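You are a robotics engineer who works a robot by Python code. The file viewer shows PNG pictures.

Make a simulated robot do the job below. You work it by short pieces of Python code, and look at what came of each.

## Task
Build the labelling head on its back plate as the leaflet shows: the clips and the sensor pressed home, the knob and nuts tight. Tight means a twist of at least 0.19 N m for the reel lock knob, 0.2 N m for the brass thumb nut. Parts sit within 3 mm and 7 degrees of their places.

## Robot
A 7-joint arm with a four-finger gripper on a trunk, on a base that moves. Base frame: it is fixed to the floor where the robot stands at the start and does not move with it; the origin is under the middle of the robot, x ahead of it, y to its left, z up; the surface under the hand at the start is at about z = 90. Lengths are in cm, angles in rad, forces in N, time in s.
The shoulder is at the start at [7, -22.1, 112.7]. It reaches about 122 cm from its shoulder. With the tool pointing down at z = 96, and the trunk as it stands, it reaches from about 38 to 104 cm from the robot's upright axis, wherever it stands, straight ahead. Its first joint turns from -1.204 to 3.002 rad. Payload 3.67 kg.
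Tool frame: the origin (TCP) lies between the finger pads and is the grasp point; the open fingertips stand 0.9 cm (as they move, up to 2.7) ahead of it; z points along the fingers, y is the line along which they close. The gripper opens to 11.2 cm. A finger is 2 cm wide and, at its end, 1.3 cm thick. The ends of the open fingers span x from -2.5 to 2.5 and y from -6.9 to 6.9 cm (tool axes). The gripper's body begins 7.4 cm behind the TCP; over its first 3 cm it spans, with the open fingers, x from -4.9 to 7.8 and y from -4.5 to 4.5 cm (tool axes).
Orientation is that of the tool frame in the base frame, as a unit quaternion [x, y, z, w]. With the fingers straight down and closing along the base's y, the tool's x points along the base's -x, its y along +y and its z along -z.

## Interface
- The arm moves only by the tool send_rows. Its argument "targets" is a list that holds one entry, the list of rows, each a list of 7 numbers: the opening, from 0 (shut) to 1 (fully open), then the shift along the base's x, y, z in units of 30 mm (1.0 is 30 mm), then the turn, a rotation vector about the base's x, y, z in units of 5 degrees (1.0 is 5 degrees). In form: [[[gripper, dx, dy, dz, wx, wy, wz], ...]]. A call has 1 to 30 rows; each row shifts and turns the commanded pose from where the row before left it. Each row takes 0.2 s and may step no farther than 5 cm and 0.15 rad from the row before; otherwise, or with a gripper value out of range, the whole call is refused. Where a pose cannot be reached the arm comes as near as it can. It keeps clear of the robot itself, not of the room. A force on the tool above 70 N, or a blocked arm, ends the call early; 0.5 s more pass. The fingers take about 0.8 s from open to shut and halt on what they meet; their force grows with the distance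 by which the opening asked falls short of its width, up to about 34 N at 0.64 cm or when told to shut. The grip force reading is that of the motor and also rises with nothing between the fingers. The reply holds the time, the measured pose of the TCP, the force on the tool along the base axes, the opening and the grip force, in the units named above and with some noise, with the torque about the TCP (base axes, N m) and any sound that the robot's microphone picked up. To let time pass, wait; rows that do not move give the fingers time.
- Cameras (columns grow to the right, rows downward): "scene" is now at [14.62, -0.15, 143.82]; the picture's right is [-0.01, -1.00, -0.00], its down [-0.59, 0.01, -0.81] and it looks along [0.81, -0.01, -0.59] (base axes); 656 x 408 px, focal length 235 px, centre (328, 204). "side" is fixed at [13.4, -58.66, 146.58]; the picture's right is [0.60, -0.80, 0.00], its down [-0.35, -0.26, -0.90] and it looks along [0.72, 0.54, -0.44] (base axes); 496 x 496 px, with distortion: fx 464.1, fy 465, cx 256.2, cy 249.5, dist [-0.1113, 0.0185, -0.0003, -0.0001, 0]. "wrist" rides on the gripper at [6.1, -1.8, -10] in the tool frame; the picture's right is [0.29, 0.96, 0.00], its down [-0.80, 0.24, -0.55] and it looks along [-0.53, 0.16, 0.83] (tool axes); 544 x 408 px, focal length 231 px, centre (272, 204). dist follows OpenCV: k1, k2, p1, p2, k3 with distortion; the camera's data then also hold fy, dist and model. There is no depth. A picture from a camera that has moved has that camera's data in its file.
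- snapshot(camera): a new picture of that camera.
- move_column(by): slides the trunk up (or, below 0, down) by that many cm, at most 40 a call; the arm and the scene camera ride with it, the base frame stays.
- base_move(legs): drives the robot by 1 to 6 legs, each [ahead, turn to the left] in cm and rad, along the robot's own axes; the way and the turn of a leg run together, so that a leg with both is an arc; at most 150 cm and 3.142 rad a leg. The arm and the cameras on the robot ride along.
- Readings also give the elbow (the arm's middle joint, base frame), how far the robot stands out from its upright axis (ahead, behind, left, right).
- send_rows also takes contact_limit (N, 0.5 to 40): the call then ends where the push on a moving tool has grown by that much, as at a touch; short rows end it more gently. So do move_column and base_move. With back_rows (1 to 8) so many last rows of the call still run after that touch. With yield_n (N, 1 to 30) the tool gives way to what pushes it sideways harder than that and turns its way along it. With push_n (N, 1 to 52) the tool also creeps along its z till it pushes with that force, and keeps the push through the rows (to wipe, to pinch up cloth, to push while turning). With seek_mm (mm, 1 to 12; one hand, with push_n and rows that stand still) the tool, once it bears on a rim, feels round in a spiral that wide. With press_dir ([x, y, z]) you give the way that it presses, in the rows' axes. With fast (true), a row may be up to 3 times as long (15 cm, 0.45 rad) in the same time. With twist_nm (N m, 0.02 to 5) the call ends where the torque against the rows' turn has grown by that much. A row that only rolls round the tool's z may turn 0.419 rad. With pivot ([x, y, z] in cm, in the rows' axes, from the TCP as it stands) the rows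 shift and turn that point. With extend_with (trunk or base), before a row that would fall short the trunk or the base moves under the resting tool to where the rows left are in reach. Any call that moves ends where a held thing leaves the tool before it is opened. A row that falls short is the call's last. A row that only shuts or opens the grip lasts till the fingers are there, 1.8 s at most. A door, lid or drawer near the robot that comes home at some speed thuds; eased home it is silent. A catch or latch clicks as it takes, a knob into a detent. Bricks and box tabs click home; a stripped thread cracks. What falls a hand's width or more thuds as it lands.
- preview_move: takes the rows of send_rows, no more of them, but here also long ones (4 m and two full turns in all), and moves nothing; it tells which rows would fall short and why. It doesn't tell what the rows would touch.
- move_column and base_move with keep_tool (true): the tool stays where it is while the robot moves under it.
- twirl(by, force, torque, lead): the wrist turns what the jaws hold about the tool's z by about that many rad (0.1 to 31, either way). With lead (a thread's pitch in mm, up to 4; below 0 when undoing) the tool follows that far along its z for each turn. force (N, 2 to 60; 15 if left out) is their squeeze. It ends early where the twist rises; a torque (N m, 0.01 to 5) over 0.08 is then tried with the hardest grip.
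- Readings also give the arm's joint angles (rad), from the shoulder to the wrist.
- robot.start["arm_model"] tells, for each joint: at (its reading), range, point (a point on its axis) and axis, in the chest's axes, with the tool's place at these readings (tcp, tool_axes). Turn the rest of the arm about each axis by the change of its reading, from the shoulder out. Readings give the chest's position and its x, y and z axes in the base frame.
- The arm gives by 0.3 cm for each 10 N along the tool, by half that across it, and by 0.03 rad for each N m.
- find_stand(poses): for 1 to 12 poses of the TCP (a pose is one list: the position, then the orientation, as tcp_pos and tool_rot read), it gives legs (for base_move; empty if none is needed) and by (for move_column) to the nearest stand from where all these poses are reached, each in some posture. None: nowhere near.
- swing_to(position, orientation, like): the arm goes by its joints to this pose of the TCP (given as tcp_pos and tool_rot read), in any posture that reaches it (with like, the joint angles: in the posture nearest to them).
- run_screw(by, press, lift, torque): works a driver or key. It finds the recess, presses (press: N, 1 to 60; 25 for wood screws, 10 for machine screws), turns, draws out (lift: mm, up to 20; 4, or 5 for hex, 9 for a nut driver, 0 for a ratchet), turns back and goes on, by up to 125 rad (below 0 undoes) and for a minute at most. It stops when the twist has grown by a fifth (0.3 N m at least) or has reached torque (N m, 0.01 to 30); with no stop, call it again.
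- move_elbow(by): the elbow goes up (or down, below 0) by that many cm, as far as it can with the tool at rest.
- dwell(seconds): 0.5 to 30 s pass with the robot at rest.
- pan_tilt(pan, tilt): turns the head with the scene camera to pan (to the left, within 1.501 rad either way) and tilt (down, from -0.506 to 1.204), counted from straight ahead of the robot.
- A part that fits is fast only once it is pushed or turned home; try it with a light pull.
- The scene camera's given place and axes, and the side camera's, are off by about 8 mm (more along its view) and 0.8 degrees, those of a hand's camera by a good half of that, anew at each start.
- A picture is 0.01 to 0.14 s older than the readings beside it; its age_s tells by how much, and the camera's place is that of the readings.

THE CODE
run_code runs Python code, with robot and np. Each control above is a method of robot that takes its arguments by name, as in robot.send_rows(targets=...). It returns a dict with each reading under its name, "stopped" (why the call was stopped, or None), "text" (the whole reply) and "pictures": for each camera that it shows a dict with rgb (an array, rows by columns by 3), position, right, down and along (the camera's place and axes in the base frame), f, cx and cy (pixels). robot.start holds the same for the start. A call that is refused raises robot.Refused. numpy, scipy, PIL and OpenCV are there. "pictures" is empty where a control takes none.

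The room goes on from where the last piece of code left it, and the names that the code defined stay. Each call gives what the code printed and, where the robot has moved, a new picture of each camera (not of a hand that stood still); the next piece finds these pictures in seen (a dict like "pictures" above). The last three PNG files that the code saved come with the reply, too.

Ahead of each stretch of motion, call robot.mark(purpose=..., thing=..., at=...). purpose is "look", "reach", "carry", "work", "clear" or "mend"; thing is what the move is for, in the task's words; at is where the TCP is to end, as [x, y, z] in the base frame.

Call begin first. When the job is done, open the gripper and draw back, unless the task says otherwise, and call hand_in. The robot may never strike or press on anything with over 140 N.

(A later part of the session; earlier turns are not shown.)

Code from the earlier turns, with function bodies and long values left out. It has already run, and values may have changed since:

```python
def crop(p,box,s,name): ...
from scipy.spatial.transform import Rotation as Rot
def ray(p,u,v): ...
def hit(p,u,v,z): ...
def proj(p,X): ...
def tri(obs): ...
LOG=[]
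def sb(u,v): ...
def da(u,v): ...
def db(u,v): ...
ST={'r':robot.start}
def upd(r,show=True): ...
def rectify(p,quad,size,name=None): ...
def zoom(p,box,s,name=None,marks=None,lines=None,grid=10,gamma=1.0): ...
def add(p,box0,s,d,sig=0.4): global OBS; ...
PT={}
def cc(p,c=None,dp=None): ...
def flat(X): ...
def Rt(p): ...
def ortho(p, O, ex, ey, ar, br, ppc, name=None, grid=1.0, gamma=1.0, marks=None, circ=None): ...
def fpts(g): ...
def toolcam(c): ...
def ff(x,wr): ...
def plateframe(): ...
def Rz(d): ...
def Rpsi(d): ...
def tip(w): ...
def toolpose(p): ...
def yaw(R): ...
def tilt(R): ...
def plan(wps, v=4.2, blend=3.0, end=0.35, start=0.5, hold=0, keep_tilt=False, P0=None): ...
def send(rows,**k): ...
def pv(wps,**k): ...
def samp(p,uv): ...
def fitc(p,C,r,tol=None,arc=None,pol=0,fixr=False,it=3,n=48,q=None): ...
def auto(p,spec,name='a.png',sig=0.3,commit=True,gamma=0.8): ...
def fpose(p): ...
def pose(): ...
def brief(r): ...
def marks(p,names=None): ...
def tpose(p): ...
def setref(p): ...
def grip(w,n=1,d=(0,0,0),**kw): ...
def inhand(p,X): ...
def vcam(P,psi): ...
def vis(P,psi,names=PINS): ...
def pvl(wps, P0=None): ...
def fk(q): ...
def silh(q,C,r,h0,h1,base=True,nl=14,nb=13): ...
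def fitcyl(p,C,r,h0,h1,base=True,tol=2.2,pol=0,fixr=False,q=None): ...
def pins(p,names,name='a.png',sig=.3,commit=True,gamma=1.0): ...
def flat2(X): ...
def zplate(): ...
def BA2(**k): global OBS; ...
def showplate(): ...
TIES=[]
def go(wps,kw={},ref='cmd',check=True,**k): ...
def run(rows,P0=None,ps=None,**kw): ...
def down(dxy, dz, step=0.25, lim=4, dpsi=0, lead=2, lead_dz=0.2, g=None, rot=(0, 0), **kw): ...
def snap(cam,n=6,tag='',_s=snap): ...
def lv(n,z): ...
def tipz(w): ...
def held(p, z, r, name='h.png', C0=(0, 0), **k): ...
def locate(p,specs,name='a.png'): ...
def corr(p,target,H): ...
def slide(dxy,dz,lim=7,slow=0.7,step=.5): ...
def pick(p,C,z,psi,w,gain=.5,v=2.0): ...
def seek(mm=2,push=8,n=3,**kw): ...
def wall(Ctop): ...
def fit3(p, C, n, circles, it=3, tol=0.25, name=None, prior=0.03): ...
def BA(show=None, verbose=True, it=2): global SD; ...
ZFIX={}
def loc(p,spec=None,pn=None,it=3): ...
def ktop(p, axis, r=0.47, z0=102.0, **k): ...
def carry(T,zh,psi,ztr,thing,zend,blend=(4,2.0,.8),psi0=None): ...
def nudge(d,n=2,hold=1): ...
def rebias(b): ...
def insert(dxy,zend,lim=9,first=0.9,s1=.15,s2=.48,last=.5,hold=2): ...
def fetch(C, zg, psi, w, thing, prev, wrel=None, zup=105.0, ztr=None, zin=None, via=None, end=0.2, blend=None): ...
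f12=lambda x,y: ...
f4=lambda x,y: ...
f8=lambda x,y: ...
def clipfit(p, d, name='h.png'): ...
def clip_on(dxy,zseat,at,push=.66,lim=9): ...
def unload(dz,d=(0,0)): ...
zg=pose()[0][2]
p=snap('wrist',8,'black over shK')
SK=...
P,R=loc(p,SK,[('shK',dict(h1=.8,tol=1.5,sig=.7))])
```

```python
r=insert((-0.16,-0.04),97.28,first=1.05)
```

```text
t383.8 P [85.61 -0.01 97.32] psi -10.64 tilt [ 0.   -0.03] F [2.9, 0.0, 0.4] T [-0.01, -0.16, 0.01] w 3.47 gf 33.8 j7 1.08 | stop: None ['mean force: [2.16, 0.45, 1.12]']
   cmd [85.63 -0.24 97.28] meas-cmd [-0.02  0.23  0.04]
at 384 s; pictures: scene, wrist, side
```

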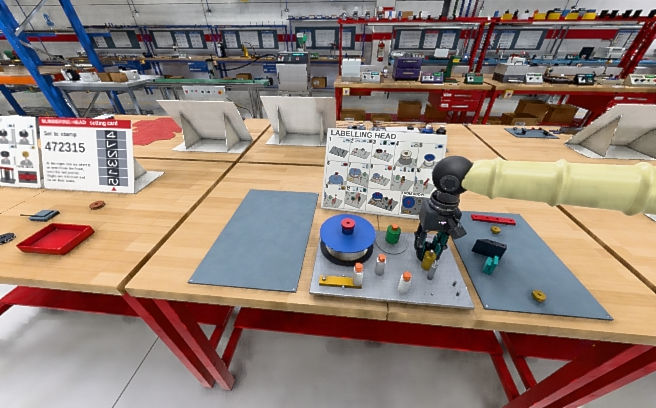

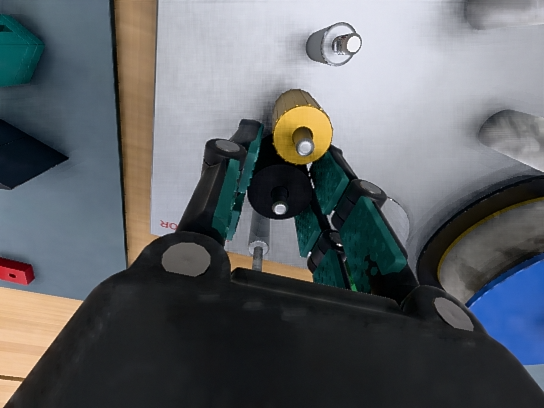

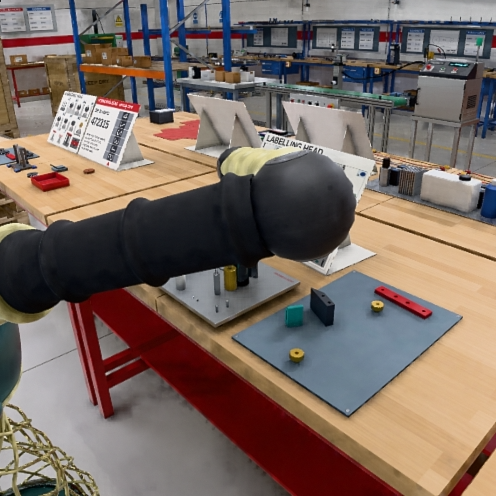

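```python
d=PT['br4']-PT['br1'];aB=np.degrees(np.arctan2(d[1],d[0]));d2=PT['postB']-PT['postF'];aP=np.degrees(np.arctan2(d2[1],d2[0]))
print(aB,aP,np.linalg.norm(d[:2]),np.linalg.norm(d2[:2]))
CB=(PT['br1']+PT['br4'])/2;print(CB)
for a,b in (('br1','br2'),('br2','br3'),('br3','br4'),('postF','shB'),('shB','shK'),('shK','postB')): print(a,b,'%.2f'%np.linalg.norm((PT[a]-PT[b])[:2]))
rebias([.02,.12,0])
fetch(CB,93.5,aB,4.3,'bridge','black pinch roller',wrel=4.8,zup=104.6,ztr=101,zin=97.5,end=.16,via=[([91,-11,104.2],-45,4.5)])
print(ST['r']['elbow'],ST['r']['joint angles'])
p=snap('wrist',8,'at bridge')
zoom(p,(0,0,544,330),2.7,'w.png',grid=20,marks=marks(p))
```

```text
-106.70238845262936 -11.126501100711973 11.188346394726302 11.184179363608466
[101.54 -32.63  91.32]
br1 br2 3.74
br2 br3 3.26
br3 br4 4.19
postF shB 3.73
shB shK 3.26
shK postB 4.19
t384.4 P [85.68 -0.18 97.34] psi -10.68 tilt [0.07 0.02] F [-0.1, 0.6, 0.7] T [0.02, -0.01, -0.03] w 4.8 gf 0.1 j7 1.08 | stop: None ['mean force: [1.12, 0.04, 0.25]']
   cmd [85.65 -0.12 97.28] meas-cmd [ 0.04 -0.06  0.06]
t388.7 P [101.74 -32.61  93.51] psi -106.52 tilt [-0.13  0.12] F [0.4, -0.4, 0.2] T [-0.01, 0.01, -0.04] w 4.31 gf 0.0 j7 1.98 | stop: None []
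   cmd [101.54 -32.63  93.5 ] meas-cmd [0.2  0.02 0.01]
[54.57, -35.3, 125.43] [2.119, 1.058, 0.791, 1.389, -1.253, -1.346, 1.984]
at 389 s; pictures: scene, wrist, side, w.png
```

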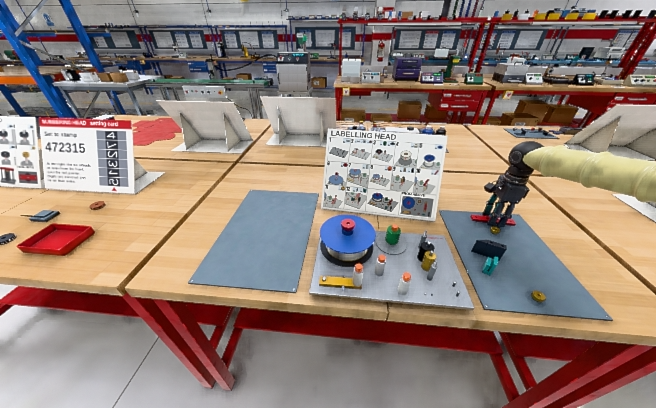

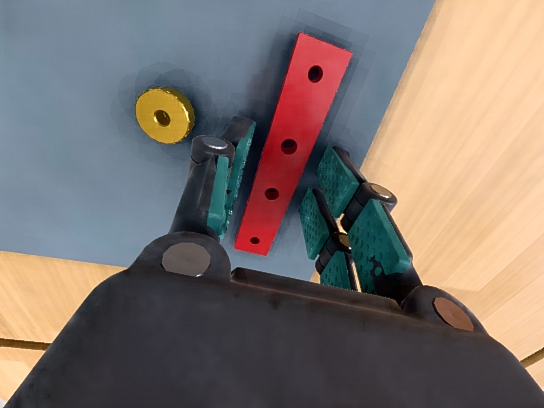

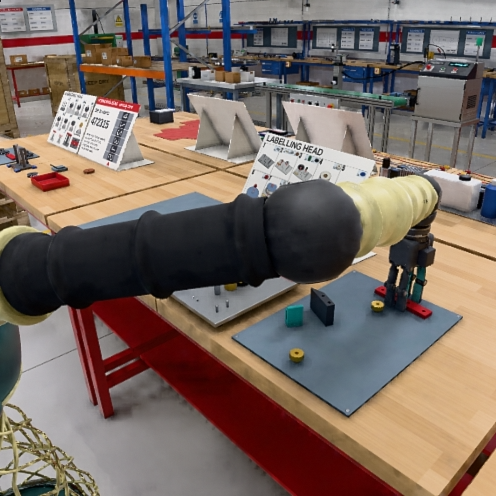

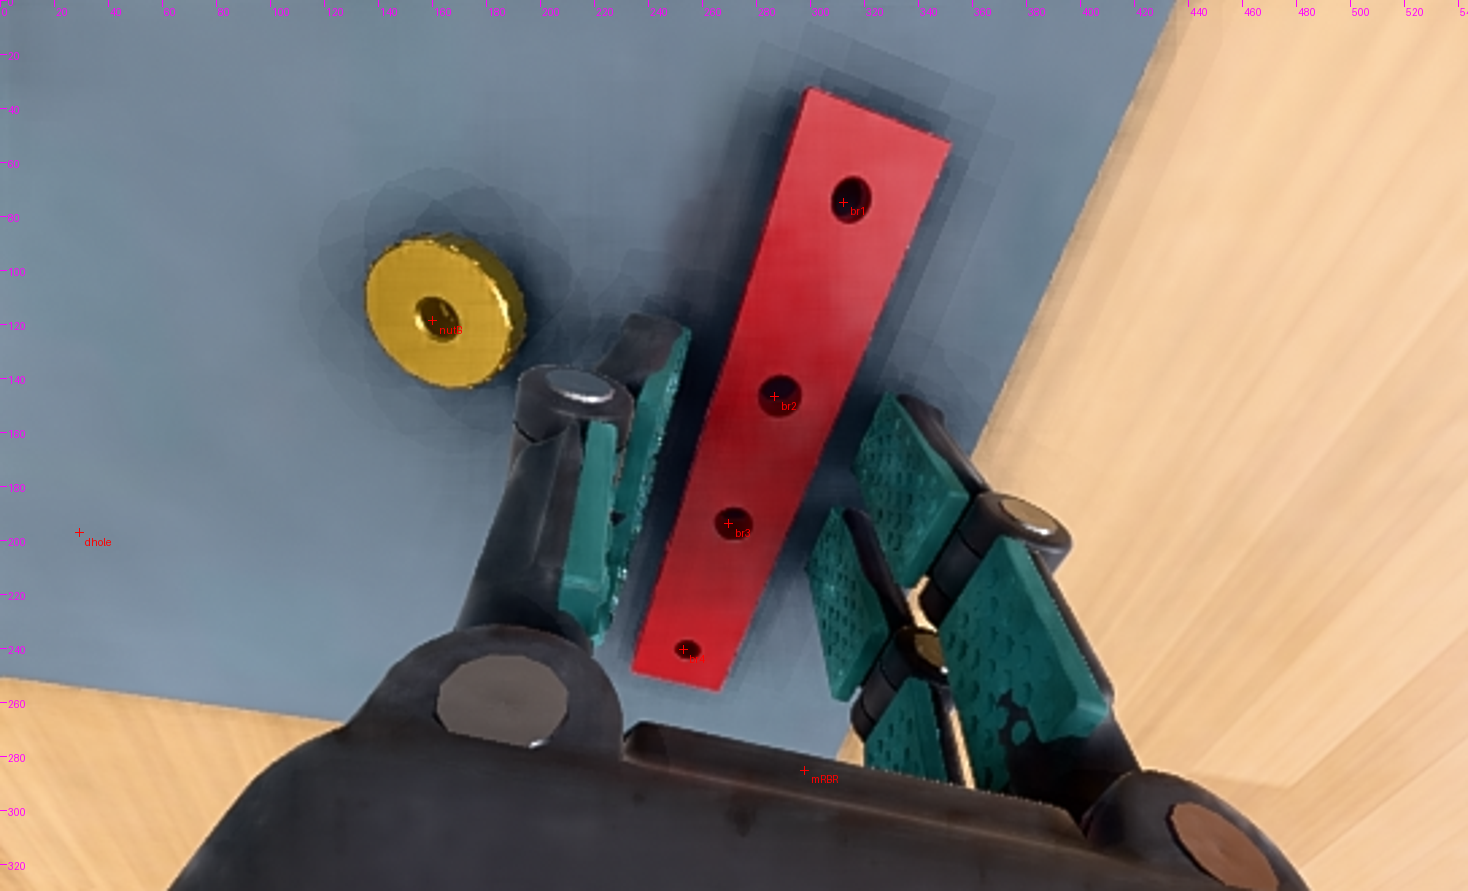

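```python
P,R=loc(p,{'br1':dict(r=.345,pol=1,tol=.2,uv=(315,74)),'br2':dict(r=.44,pol=1,tol=.2,uv=(289,146.5)),'br3':dict(r=.44,pol=1,tol=.2,uv=(272,194)),'br4':dict(r=.345,pol=1,tol=.2,uv=(254.5,240.5)),'nutB':dict(r=.39,pol=1,tol=.15,uv=(162,118),sig=.6)})
print([inhand(p,PT[n]) for n in ('br1','br4')])
grip(0,n=2,d=(-.05,0,-.03))
p=snap('wrist',8,'bridge held')
zoom(p,(0,0,544,330),2.7,'w.png',grid=20)
def bridge(p,z):
    out=[]
    for x,r in ((5.59,.345),(1.85,.44),(-1.41,.44),(-5.59,.345)):
        out.append(held(p,z,r,name=None,C0=(x,0),pol=1,tol=.2))
    return np.array(out)
BH=bridge(p,2.15);print(np.linalg.norm(np.diff(BH,axis=0),axis=1))
```

```text
br1 C [103.29 -27.24  91.31] r 0.359 e 0.07 d [0.13 0.03]
br2 C [102.21 -30.84  91.31] r 0.456 e 0.05 d [0.12 0.01]
br3 C [101.28 -33.97  91.31] r 0.452 e 0.08 d [ 0.13 -0.  ]
br4 C [100.07 -37.99  91.32] r 0.344 e 0.10 d [ 0.13 -0.  ]
nutB C [ 95.78 -29.18  92.12] r 0.400 e 0.08 d [0.09 0.02]
103 at bridge n 5 rms 0.06 dp [-0.11 -0.03 -0.04] [-0.01  0.02 -0.01] []
at [101.63 -32.64  93.47] psi -106.53 [-0.15  0.11] read [101.63 -32.74  93.53] meas-chain [ 0.09 -0.01 -0.03]
[array([ 5.58, -0.05,  2.17]), array([-5.62, -0.08,  2.16])]
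t390.0 P [101.47 -32.69  93.42] psi -106.57 tilt [-0.2   0.22] F [-0.3, 0.5, -0.3] T [-0.01, -0.02, 0.0] w 2.59 gf 34.1 j7 1.98 | stop: None []
   cmd [101.49 -32.63  93.47] meas-cmd [-0.02 -0.07 -0.05]
held [5.69 0.05 2.15] r 0.358 e 0.05
held [1.92 0.05 2.15] r 0.459 e 0.06
held [-1.36  0.04  2.15] r 0.459 e 0.08
held [-5.59  0.03  2.15] r 0.348 e 0.12
[3.77 3.28 4.23]
at 390 s; pictures: scene, wrist, side, b.png, w.png
```

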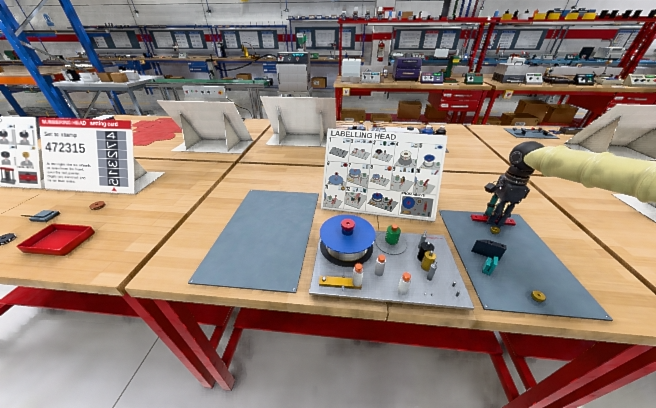

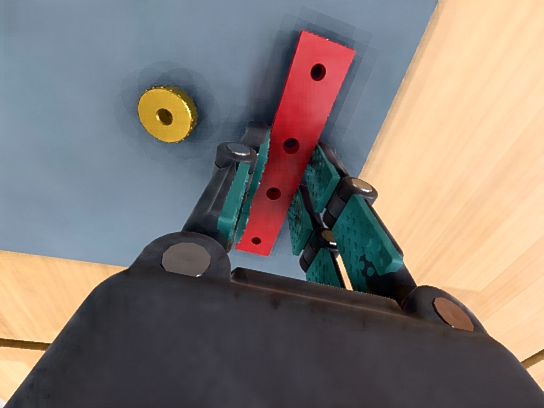

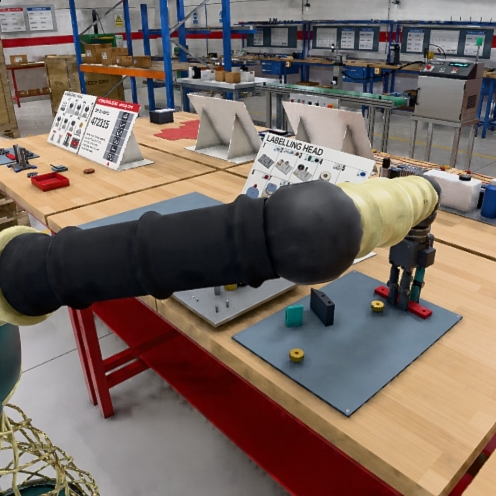

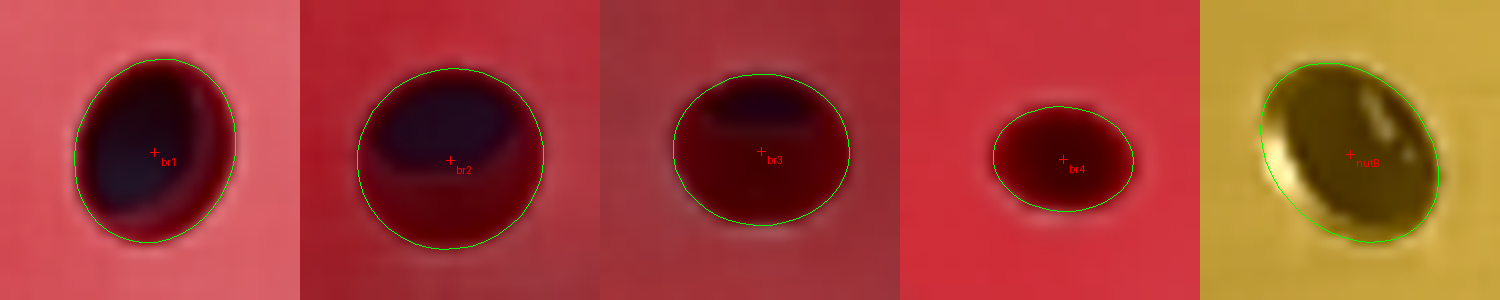

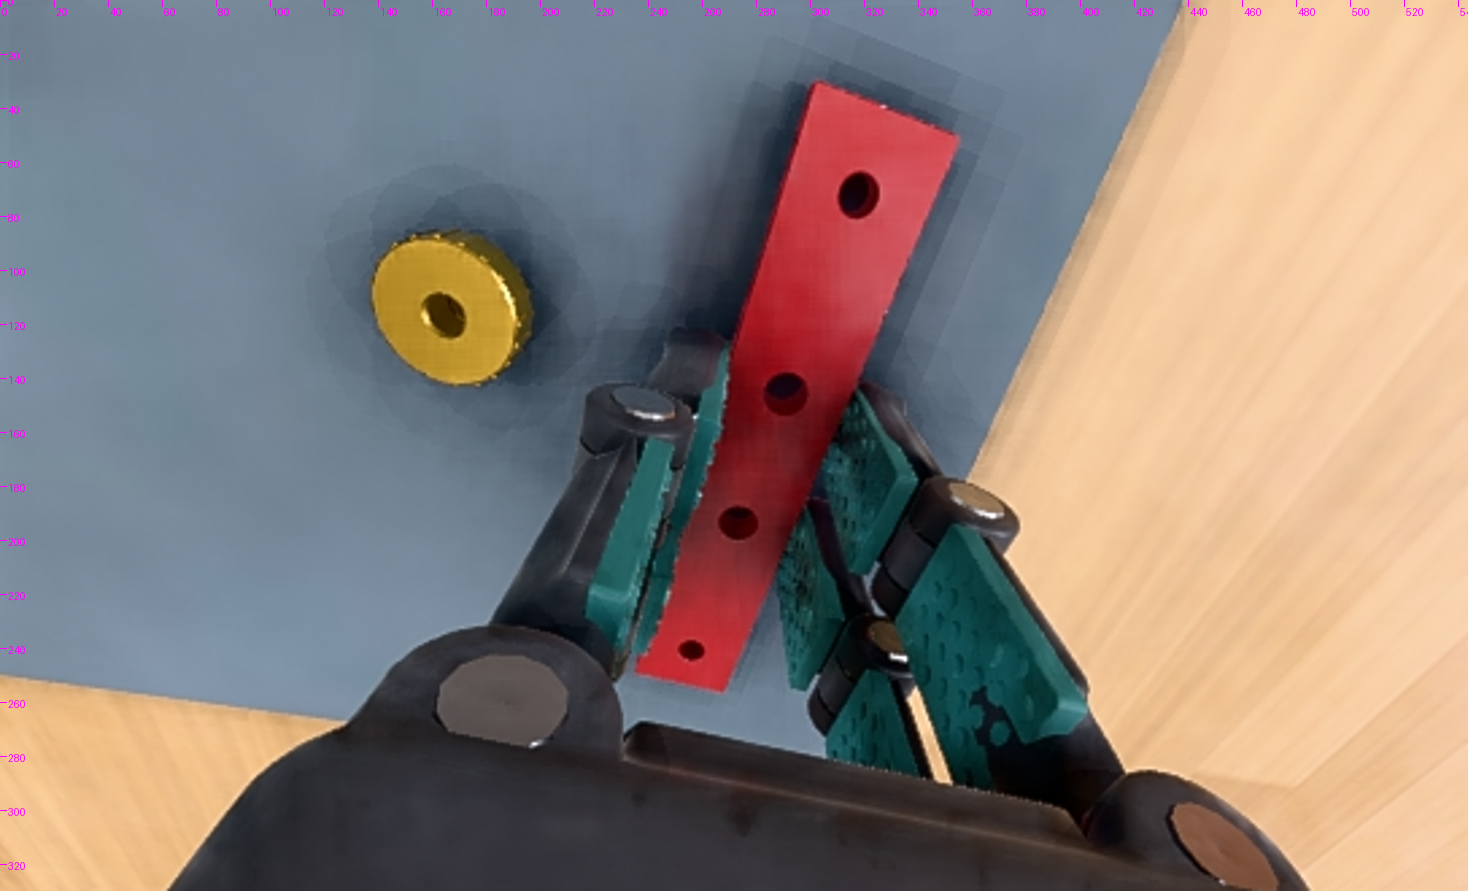

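```python
BH=bridge(p,2.06);print(np.linalg.norm(np.diff(BH,axis=0),axis=1))
CP=(PT['postF']+PT['postB'])/2
T=CP[:2]+[.087,-.048]
carry(T,102.6,-11.35,104.6,'bridge',100.4)
print(ST['r']['elbow'],ST['r']['joint angles'])
p=snap('wrist',8,'bridge over posts')
zoom(p,(0,0,544,330),2.7,'w.png',grid=20,marks=marks(p))
BH=bridge(p,2.06);print(np.linalg.norm(np.diff(BH,axis=0),axis=1))
```

```text
held [5.69 0.03 2.06] r 0.356 e 0.05
held [1.95 0.03 2.06] r 0.456 e 0.06
held [-1.31  0.02  2.06] r 0.456 e 0.08
held [-5.51  0.02  2.06] r 0.346 e 0.12
[3.75 3.26 4.2 ]
t394.1 P [ 84.48   0.09 102.81] psi -11.46 tilt [ 0.1  -0.27] F [-0.5, 0.4, -1.0] T [0.01, 0.0, 0.0] w 2.59 gf 33.7 j7 1.09 | stop: None []
   cmd [ 84.52   0.12 102.6 ] meas-cmd [-0.05 -0.03  0.21]
[51.77, -34.79, 130.49] [2.311, 1.054, 0.951, 2.147, -1.258, -1.433, 1.093]
held [5.69 0.01 2.06] r 0.368 e 0.09
held [1.95 0.02 2.06] r 0.457 e 0.08
held [-1.31  0.02  2.06] r 0.457 e 0.08
held [-5.52  0.01  2.06] r 0.345 e 0.09
[3.74 3.26 4.21]
at 394 s; pictures: scene, wrist, side, w.png
```

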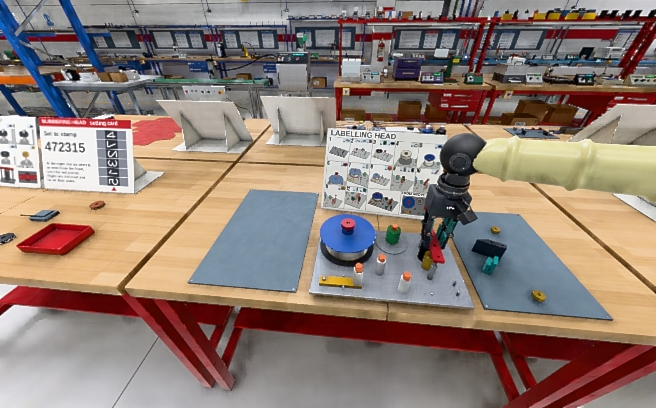

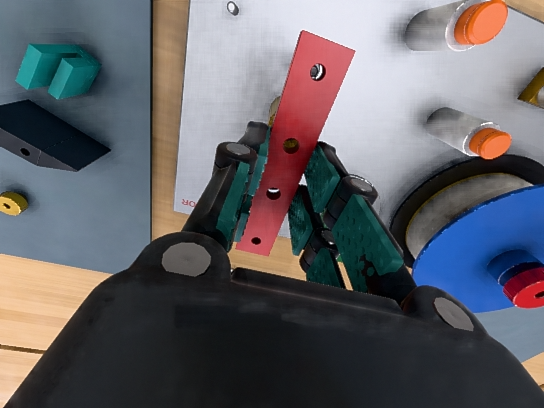

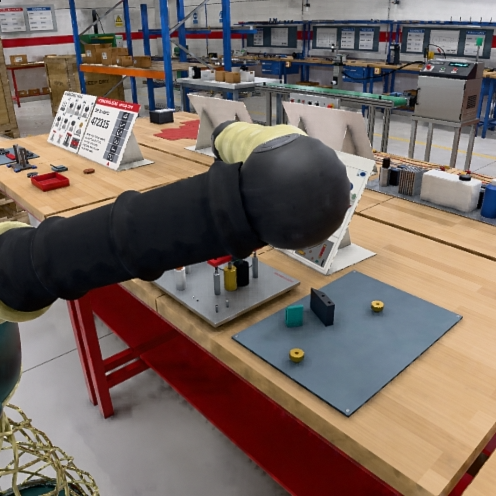

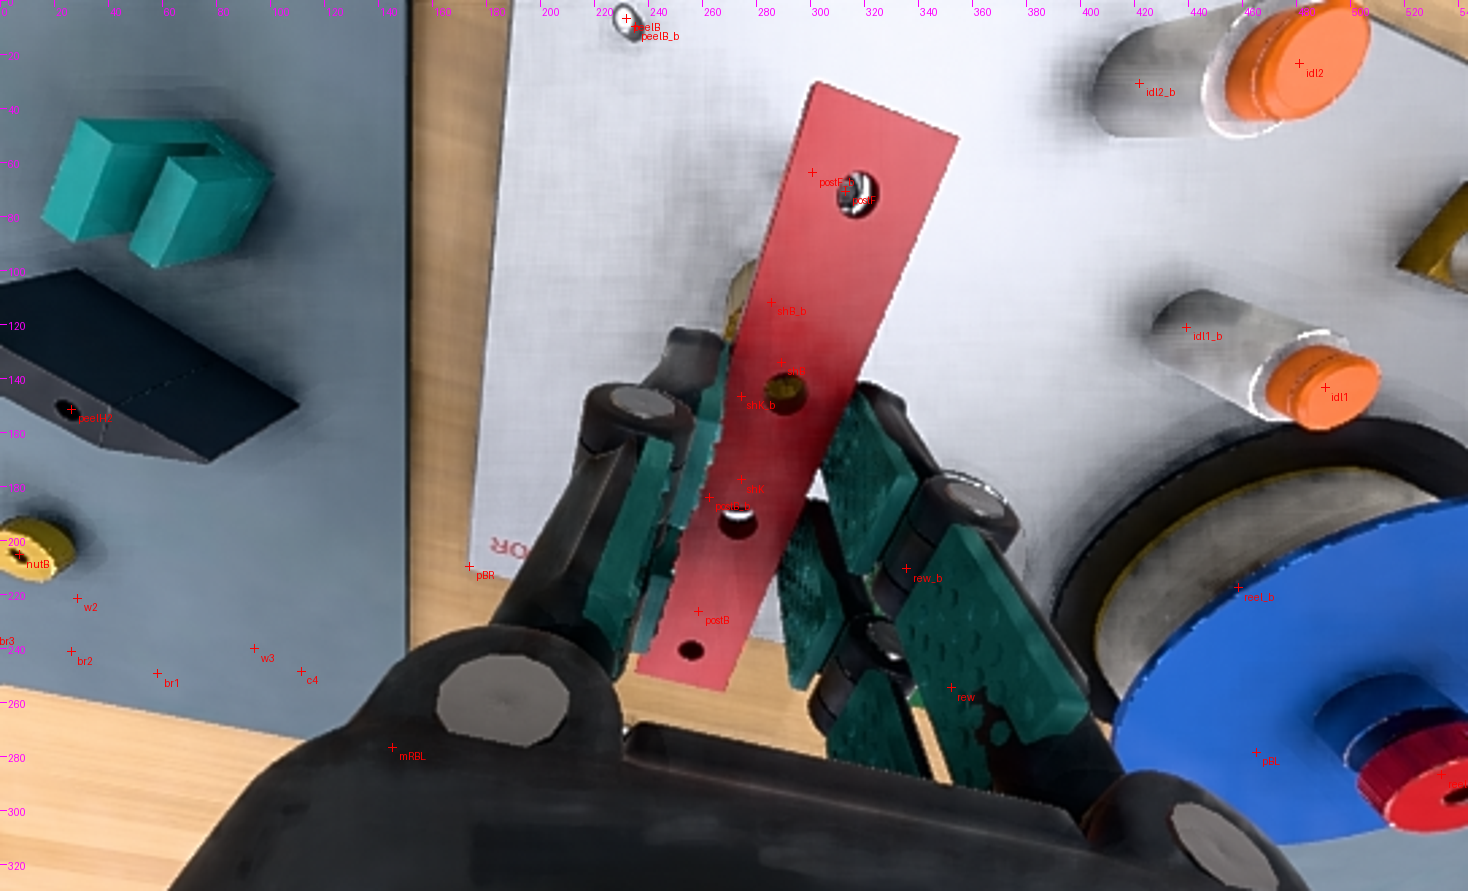

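```python
for n,b in (('ct1','idl1'),('ct2','idl2')):
    PT[n]=lv(b,98.55); ZFIX[n]=(98.55,.06); TIES.append((n,b,.02))
CT=dict(r=.73,pol=-1,tol=.1,sig=.4)
auto(LOG[98],{'ct1':CT},'a.png');auto(LOG[100],{'ct1':CT,'ct2':CT},'a.png');auto(LOG[102],{'ct1':CT},'a.png');auto(LOG[92],{'ct2':CT},'a.png');auto(LOG[95],{'ct1':CT,'ct2':CT},'a.png')
P,R=loc(p,{'ct1':CT,'ct2':dict(CT,sig=.6),'peelB':dict(r=.2,pol=-1,tol=.12),'peelH2':dict(r=.33,pol=1,tol=.25,sig=.5),'nutB':dict(r=.36,pol=1,tol=.25,sig=.8)})
print(PT['ct1'],PT['ct2'],PT['idl1'],PT['idl2'])
for n,h in zip(('postF','shB','shK','postB'),BH):
    X=P+R@(h+[0,0,1.0]);print(n,(PT[n]-X).round(2))
```

```text
ct1 C [82.03 14.01 98.55] r 0.733 e 0.14 d [ 0.03 -0.08]
ct1 C [82.   14.04 98.55] r 0.787 e 0.06 d [ 0.   -0.05]
ct2 C [75.99  9.62 98.55] r 0.725 e 0.10 d [-0.04 -0.04]
ct1 C [82.05 13.96 98.55] r 0.792 e 0.12 d [ 0.06 -0.12]
ct2 C [76.    9.66 98.55] r 0.736 e 0.06 d [-0.04  0.  ]
ct1 C [81.95 14.11 98.55] r 0.728 e 0.05 d [-0.04  0.02]
ct2 C [76.02  9.69 98.55] r 0.736 e 0.05 d [-0.01  0.03]
ct1 C [82.06 14.04 98.55] r 0.784 e 0.10 d [ 0.06 -0.04]
ct2 C [76.04  9.62 98.55] r 0.732 e 0.09 d [ 0.   -0.04]
peelB C [76.22 -3.95 93.6 ] r 0.201 e 0.08 d [ 0.03 -0.04]
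peelH2 C [ 87.24 -20.57  95.3 ] r 0.328 e 0.07 d [ 0.05 -0.12]
nutB C [ 95.78 -29.3   92.12] r 0.325 e 0.15 d [ 0.09 -0.1 ]
105 bridge over posts n 5 rms 0.16 dp [-0.03  0.04 -0.05] [0.   0.02 0.01] []
at [ 84.45   0.13 102.76] psi -11.45 [ 0.08 -0.27] read [ 84.65   0.05 102.84] meas-chain [-0.08  0.01  0.16]
[82.01 14.07 98.5 ] [76.02  9.65 98.52] [82.   14.08 97.98] [76.03  9.66 97.97]
postF [ 0.07 -0.01 -0.62]
shB [ 0.06  0.01 -1.25]
shK [ 0.07  0.03 -1.26]
postB [ 0.06  0.06 -0.64]
at 394 s; pictures: a.png, b.png
```

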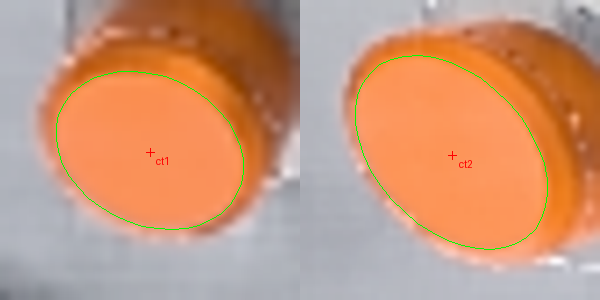

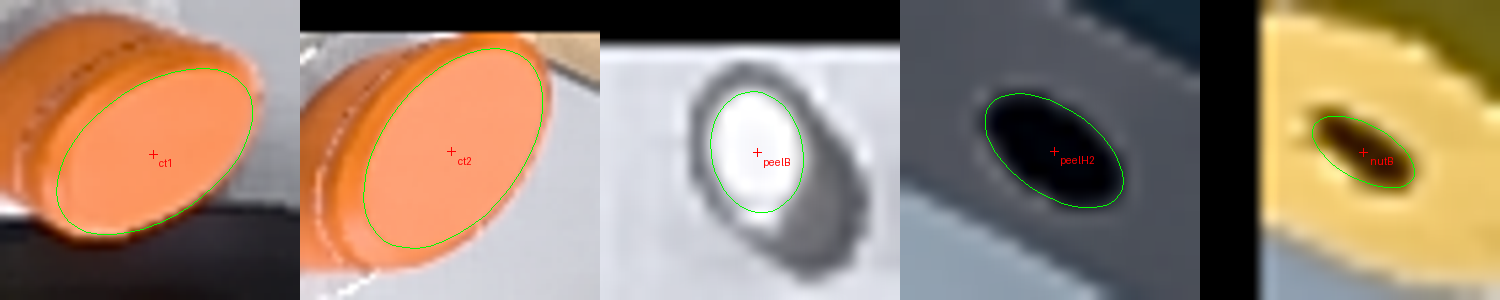

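```python
c=ST['cmd'][0].copy(); ST['last']=(c+[.035,.02,0],Rot.from_rotvec([0,0,np.radians(.3)]).as_matrix()@ST['cmd'][1])
dz=c[2]-100.33;n=14
rows=[[0,.035/3*(k==0),.02/3*(k==0),-dz/n/3,0,0,.3/5*(k==0)] for k in range(n)]+[[0]*7]*2
r=run(rows,contact_limit=9)
p=snap('wrist',8,'bridge on')
zoom(p,(200,10,400,270),4.5,'w.png',grid=20)
```

```text
t397.5 P [ 84.54   0.25 100.48] psi -11.00 tilt [ 0.03 -0.2 ] F [-1.1, -2.0, -1.5] T [-0.02, 0.02, -0.02] w 2.59 gf 34.0 j7 1.09 | stop: None ['mean force: [-0.71, -1.41, -0.59]']
   cmd [ 84.56   0.14 100.33] meas-cmd [-0.02  0.11  0.15]
at 398 s; pictures: scene, wrist, side, w.png
```

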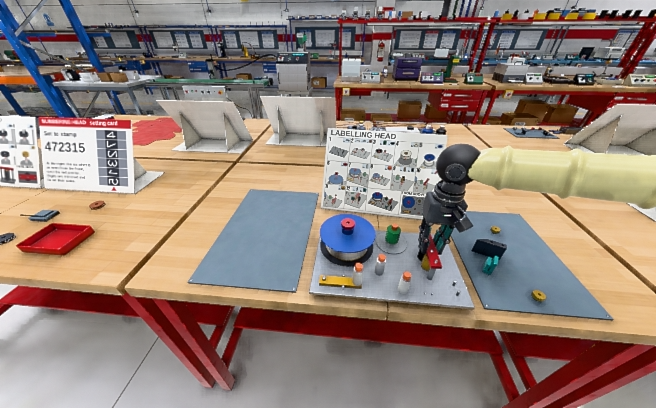

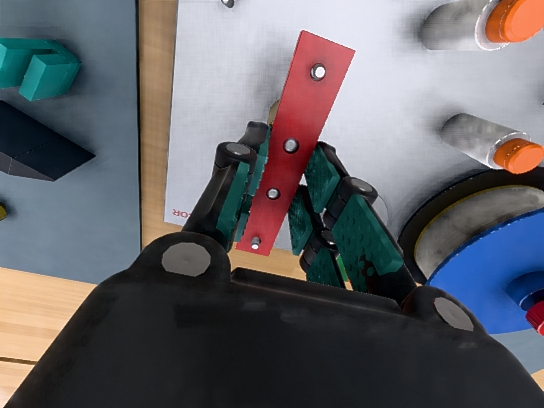

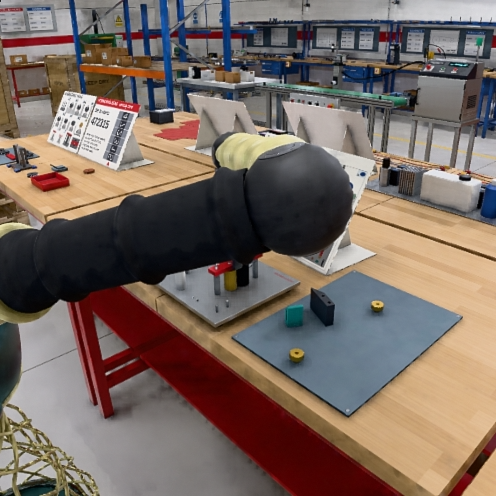

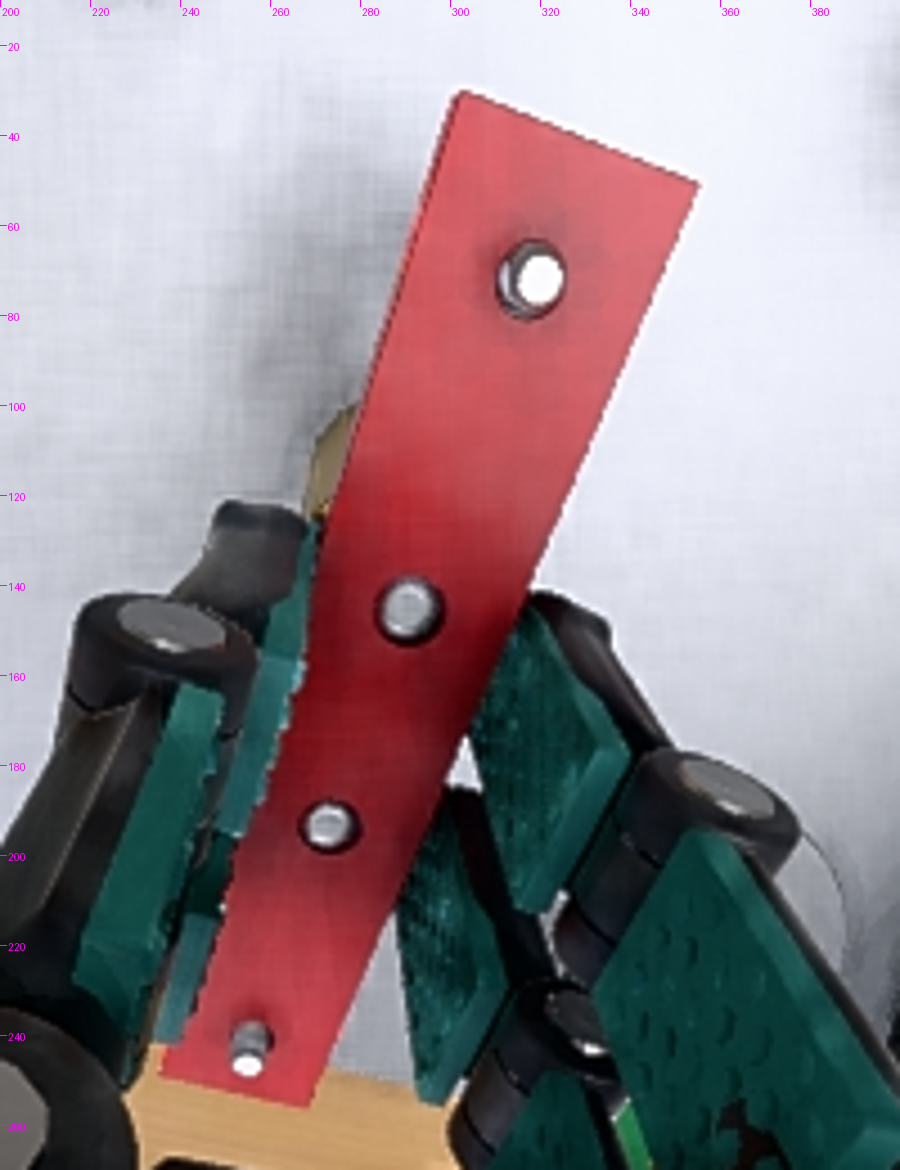

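```python
nudge((0,-.02,-.12),n=1,hold=0)
fetch(PT['nutB'],93.7,20,4.2,'brass thumb nut','bridge',wrel=4.0,zup=104.4,ztr=101.5,zin=98,end=.16)
print(ST['r']['elbow'],ST['r']['joint angles'])
p=snap('wrist',8,'at nutB')
zoom(p,(0,0,544,330),2.7,'w.png',grid=20,marks=marks(p))
held(p,1.58,.39,tol=.3,pol=1)
```

```text
t398.0 P [ 84.48   0.22 100.28] psi -10.98 tilt [ 0.08 -0.3 ] F [-1.7, -1.0, -0.2] T [-0.02, 0.07, -0.02] w 2.59 gf 33.7 j7 1.10 | stop: None []
   cmd [ 84.56   0.12 100.21] meas-cmd [-0.08  0.1   0.07]
t399.2 P [ 84.7    0.2  100.17] psi -11.01 tilt [-0.07 -0.25] F [-0.6, 0.6, 0.1] T [-0.05, 0.01, -0.02] w 3.98 gf 0.1 j7 1.09 | stop: None ['mean force: [-0.17, -0.07, 0.27]']
   cmd [ 84.56   0.12 100.21] meas-cmd [ 0.15  0.08 -0.04]
t402.4 P [ 95.76 -29.43  93.75] psi 20.09 tilt [-0.2  0. ] F [0.7, -0.2, 0.8] T [-0.02, 0.01, 0.0] w 4.24 gf 0.0 j7 -0.09 | stop: None []
   cmd [ 95.69 -29.2   93.7 ] meas-cmd [ 0.07 -0.23  0.05]
[49.19, -38.2, 123.14] [2.135, 1.194, 0.885, 1.606, -1.377, -1.415, -0.093]
held [-0.07  0.19  1.58] r 0.382 e 0.14
at 402 s; pictures: scene, wrist, side, w.png, h.png
```

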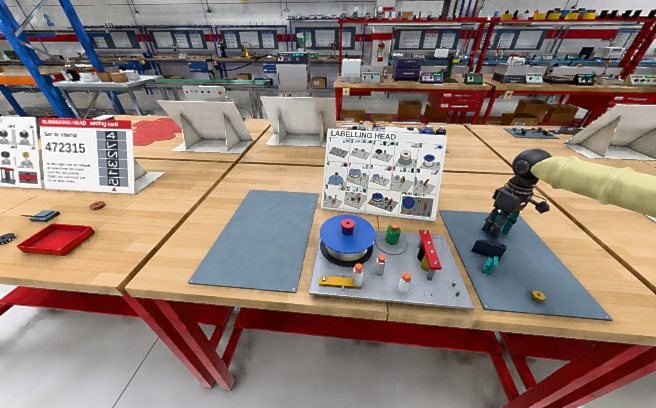

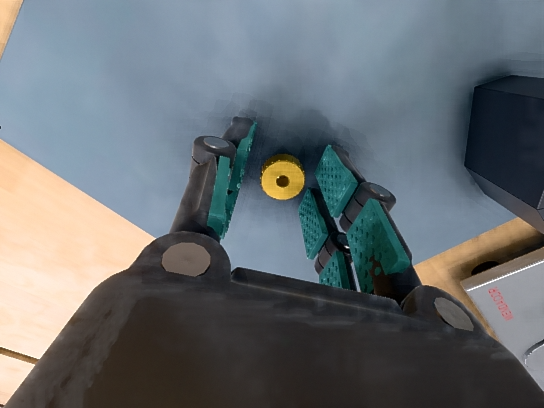

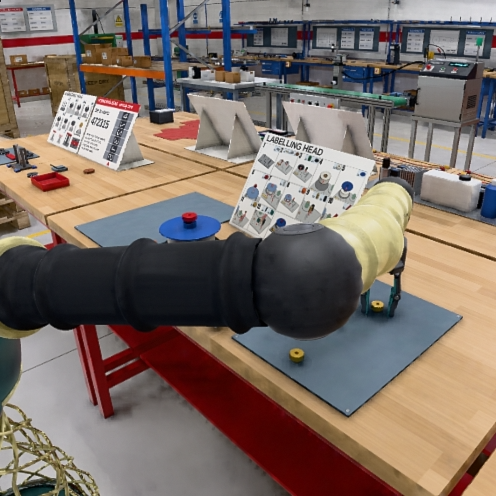

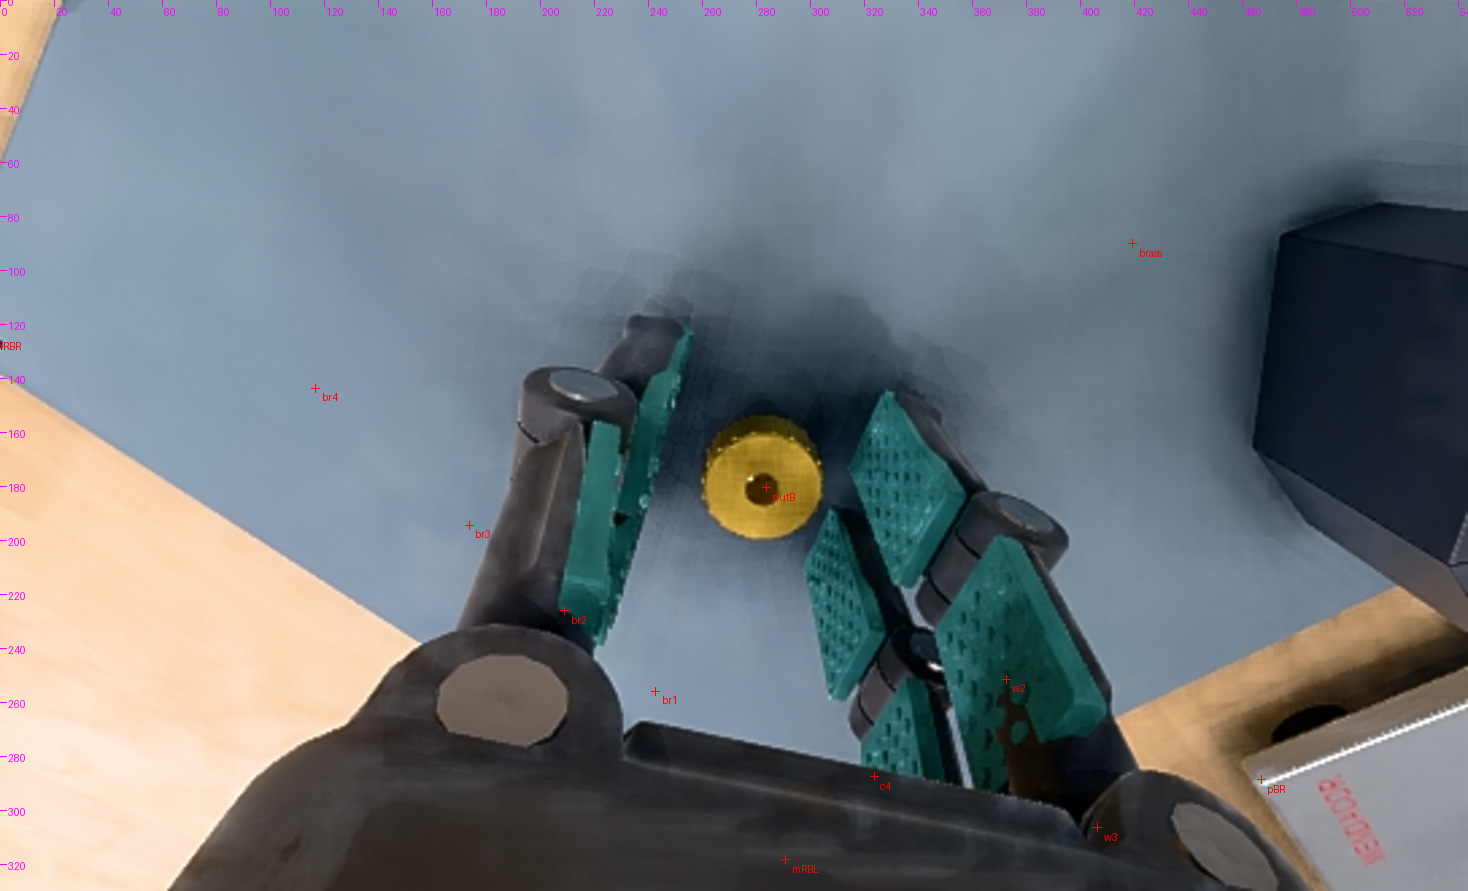

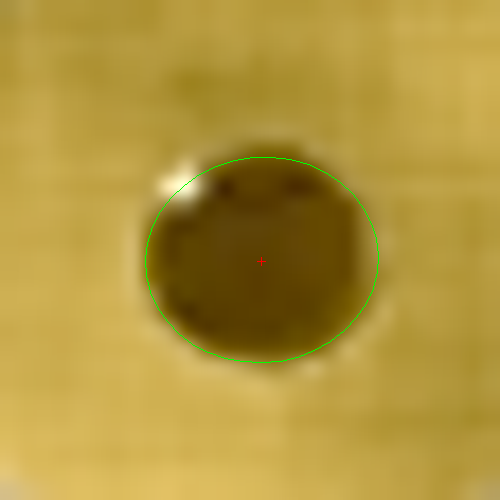

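```python
grip(0,n=2,d=(0,.15,0))
zg=pose()[0][2]
carry(PT['postB'],102.9,20,104.6,'brass thumb nut',102.3)
print(ST['r']['elbow'],ST['r']['joint angles'])
p=snap('wrist',8,'nut over postB')
zoom(p,(0,0,544,330),2.7,'w.png',grid=20,marks=marks(p))
print(zg)
Ht=held(p,zg-92.12,.385,pol=1,tol=.2,name='a.png')
Ht2=held(p,zg-92.12,1.28,tol=.15,name='h.png',arc=(-70,70),fixr=True)
```

```text
t403.1 P [ 95.72 -29.21  93.69] psi 20.18 tilt [-0.23  0.09] F [-0.6, 0.2, -0.6] T [-0.04, -0.02, 0.0] w 2.3 gf 34.2 j7 -0.09 | stop: None []
   cmd [ 95.69 -29.05  93.7 ] meas-cmd [ 0.03 -0.16 -0.01]
t406.3 P [ 89.77  -1.02 102.88] psi 20.18 tilt [-0.18 -0.04] F [0.5, 0.0, 0.0] T [-0.01, -0.01, -0.01] w 2.3 gf 33.9 j7 0.47 | stop: None []
   cmd [ 89.92  -0.91 102.9 ] meas-cmd [-0.15 -0.12 -0.02]
[55.06, -33.5, 130.28] [2.238, 1.005, 0.995, 2.014, -1.258, -1.438, 0.468]
93.6901682806659
held [-0.06  0.02  1.57] r 0.392 e 0.15
held [-0.04  0.02  1.57] r 1.280 e 0.13
at 406 s; pictures: scene, wrist, side, w.png, a.png, h.png
```

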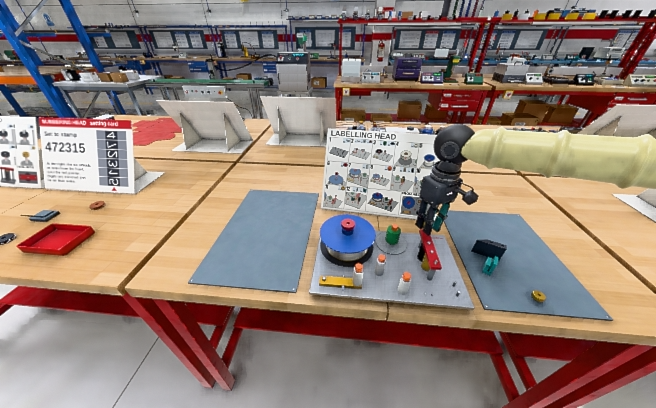

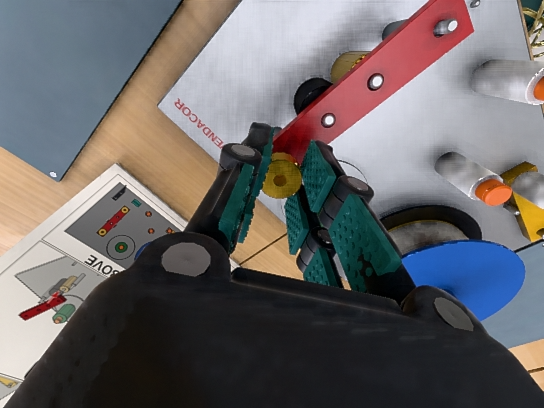

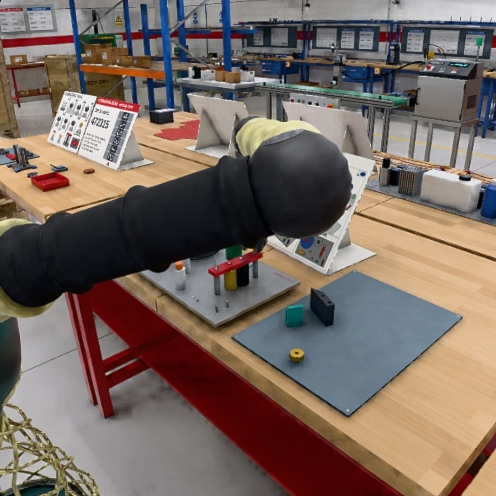

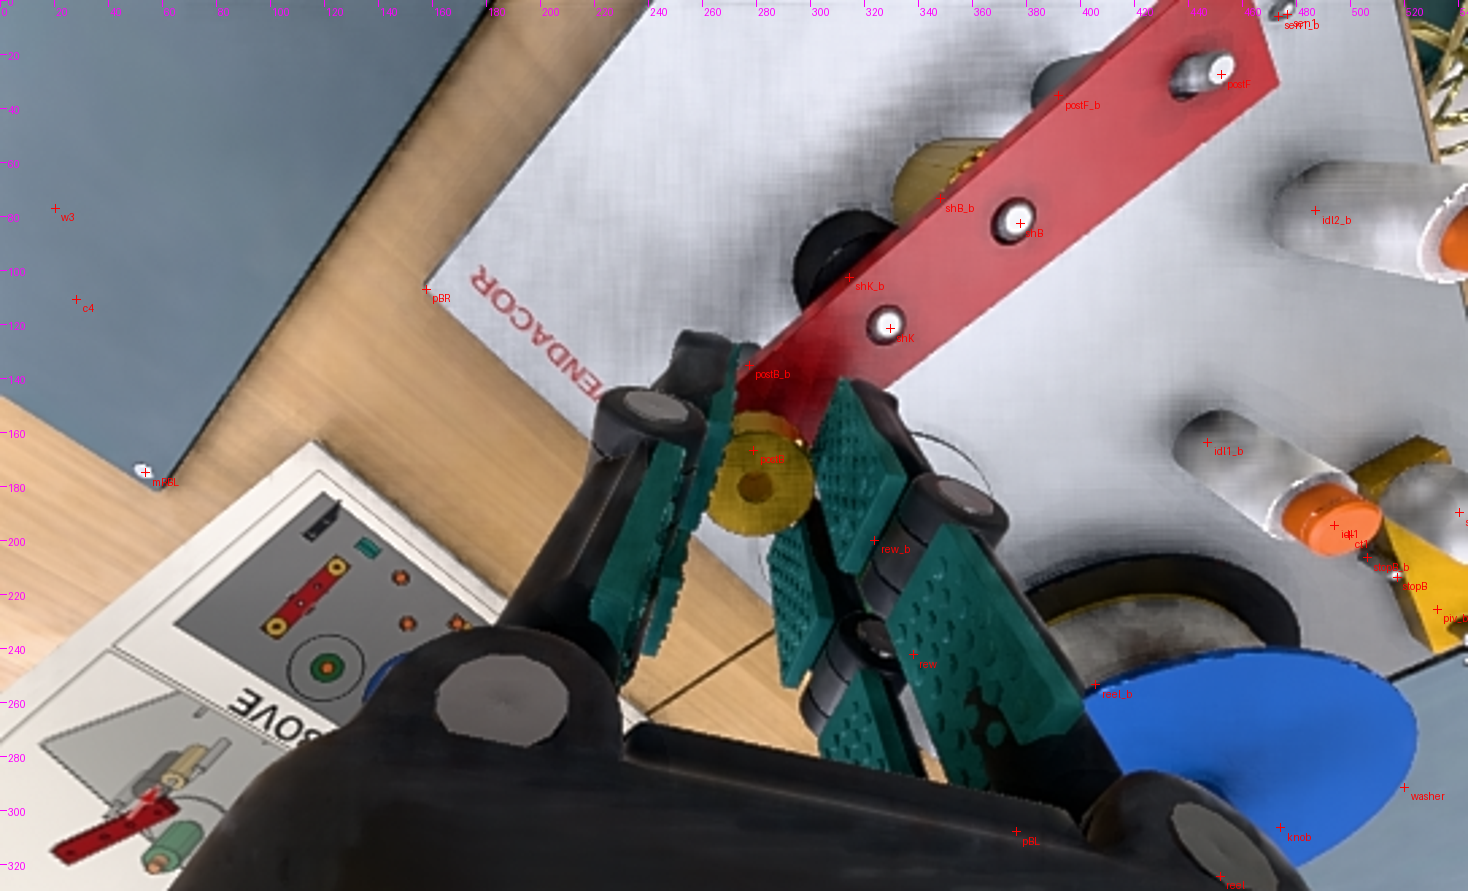

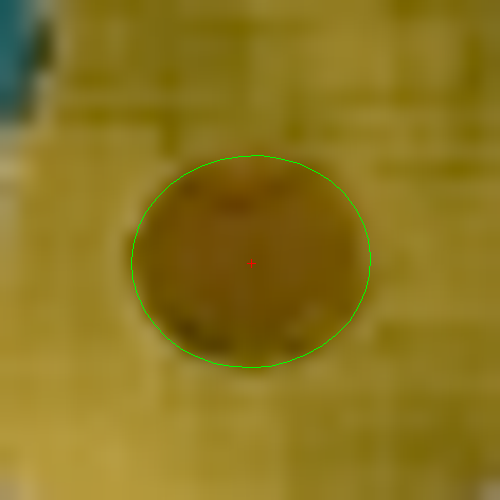

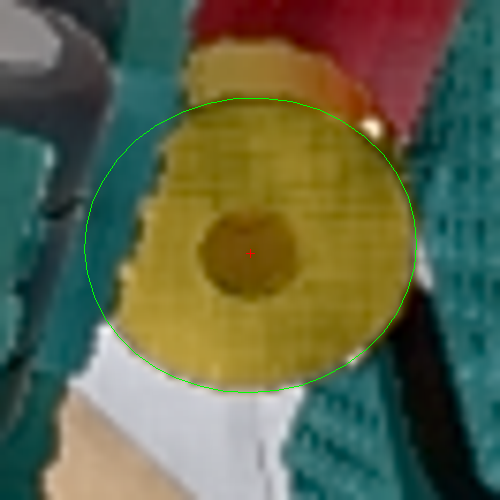

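```python
NB={'postF':dict(r=.2,pol=-1,tol=.1,uv=(452.5,25.5)),'shB':dict(r=.28,pol=-1,tol=.1,uv=(376.5,80.5)),'shK':dict(r=.28,pol=-1,tol=.1,uv=(329,120.3)),'mRBL':dict(r=.3,pol=-1,tol=.22),'ct1':CT,'stopB':dict(r=.19,pol=-1,tol=.14,sig=.7)}
P,R=loc(p,NB)
corr(p,lv('postB',P[2]-3.4),[-.04,.02,3.4])
```

```text
postF C [78.89  1.2  99.07] r 0.204 e 0.07 d [-0.05 -0.06]
shB C [82.57  0.46 98.44] r 0.268 e 0.08 d [-0.03 -0.08]
shK C [85.77 -0.18 98.44] r 0.269 e 0.07 d [-0.04 -0.09]
mRBL C [108.88 -17.57  90.32] r 0.325 e 0.12 d [-0.01 -0.09]
ct1 C [81.95 14.   98.5 ] r 0.747 e 0.08 d [-0.07 -0.07]
stopB C [80.75 23.95 93.53] r 0.186 e 0.20 d [-0.03 -0.05]
108 nut over postB n 6 rms 0.12 dp [ 0.04  0.07 -0.02] [ 0.02 -0.   -0.01] []
at [ 89.81  -0.95 102.86] psi 20.17 [-0.18 -0.02] read [ 89.87  -0.94 102.93] meas-chain [-0.11 -0.05 -0.04]
corr [0.09 0.01 0.  ]
at 406 s; pictures: b.png
```

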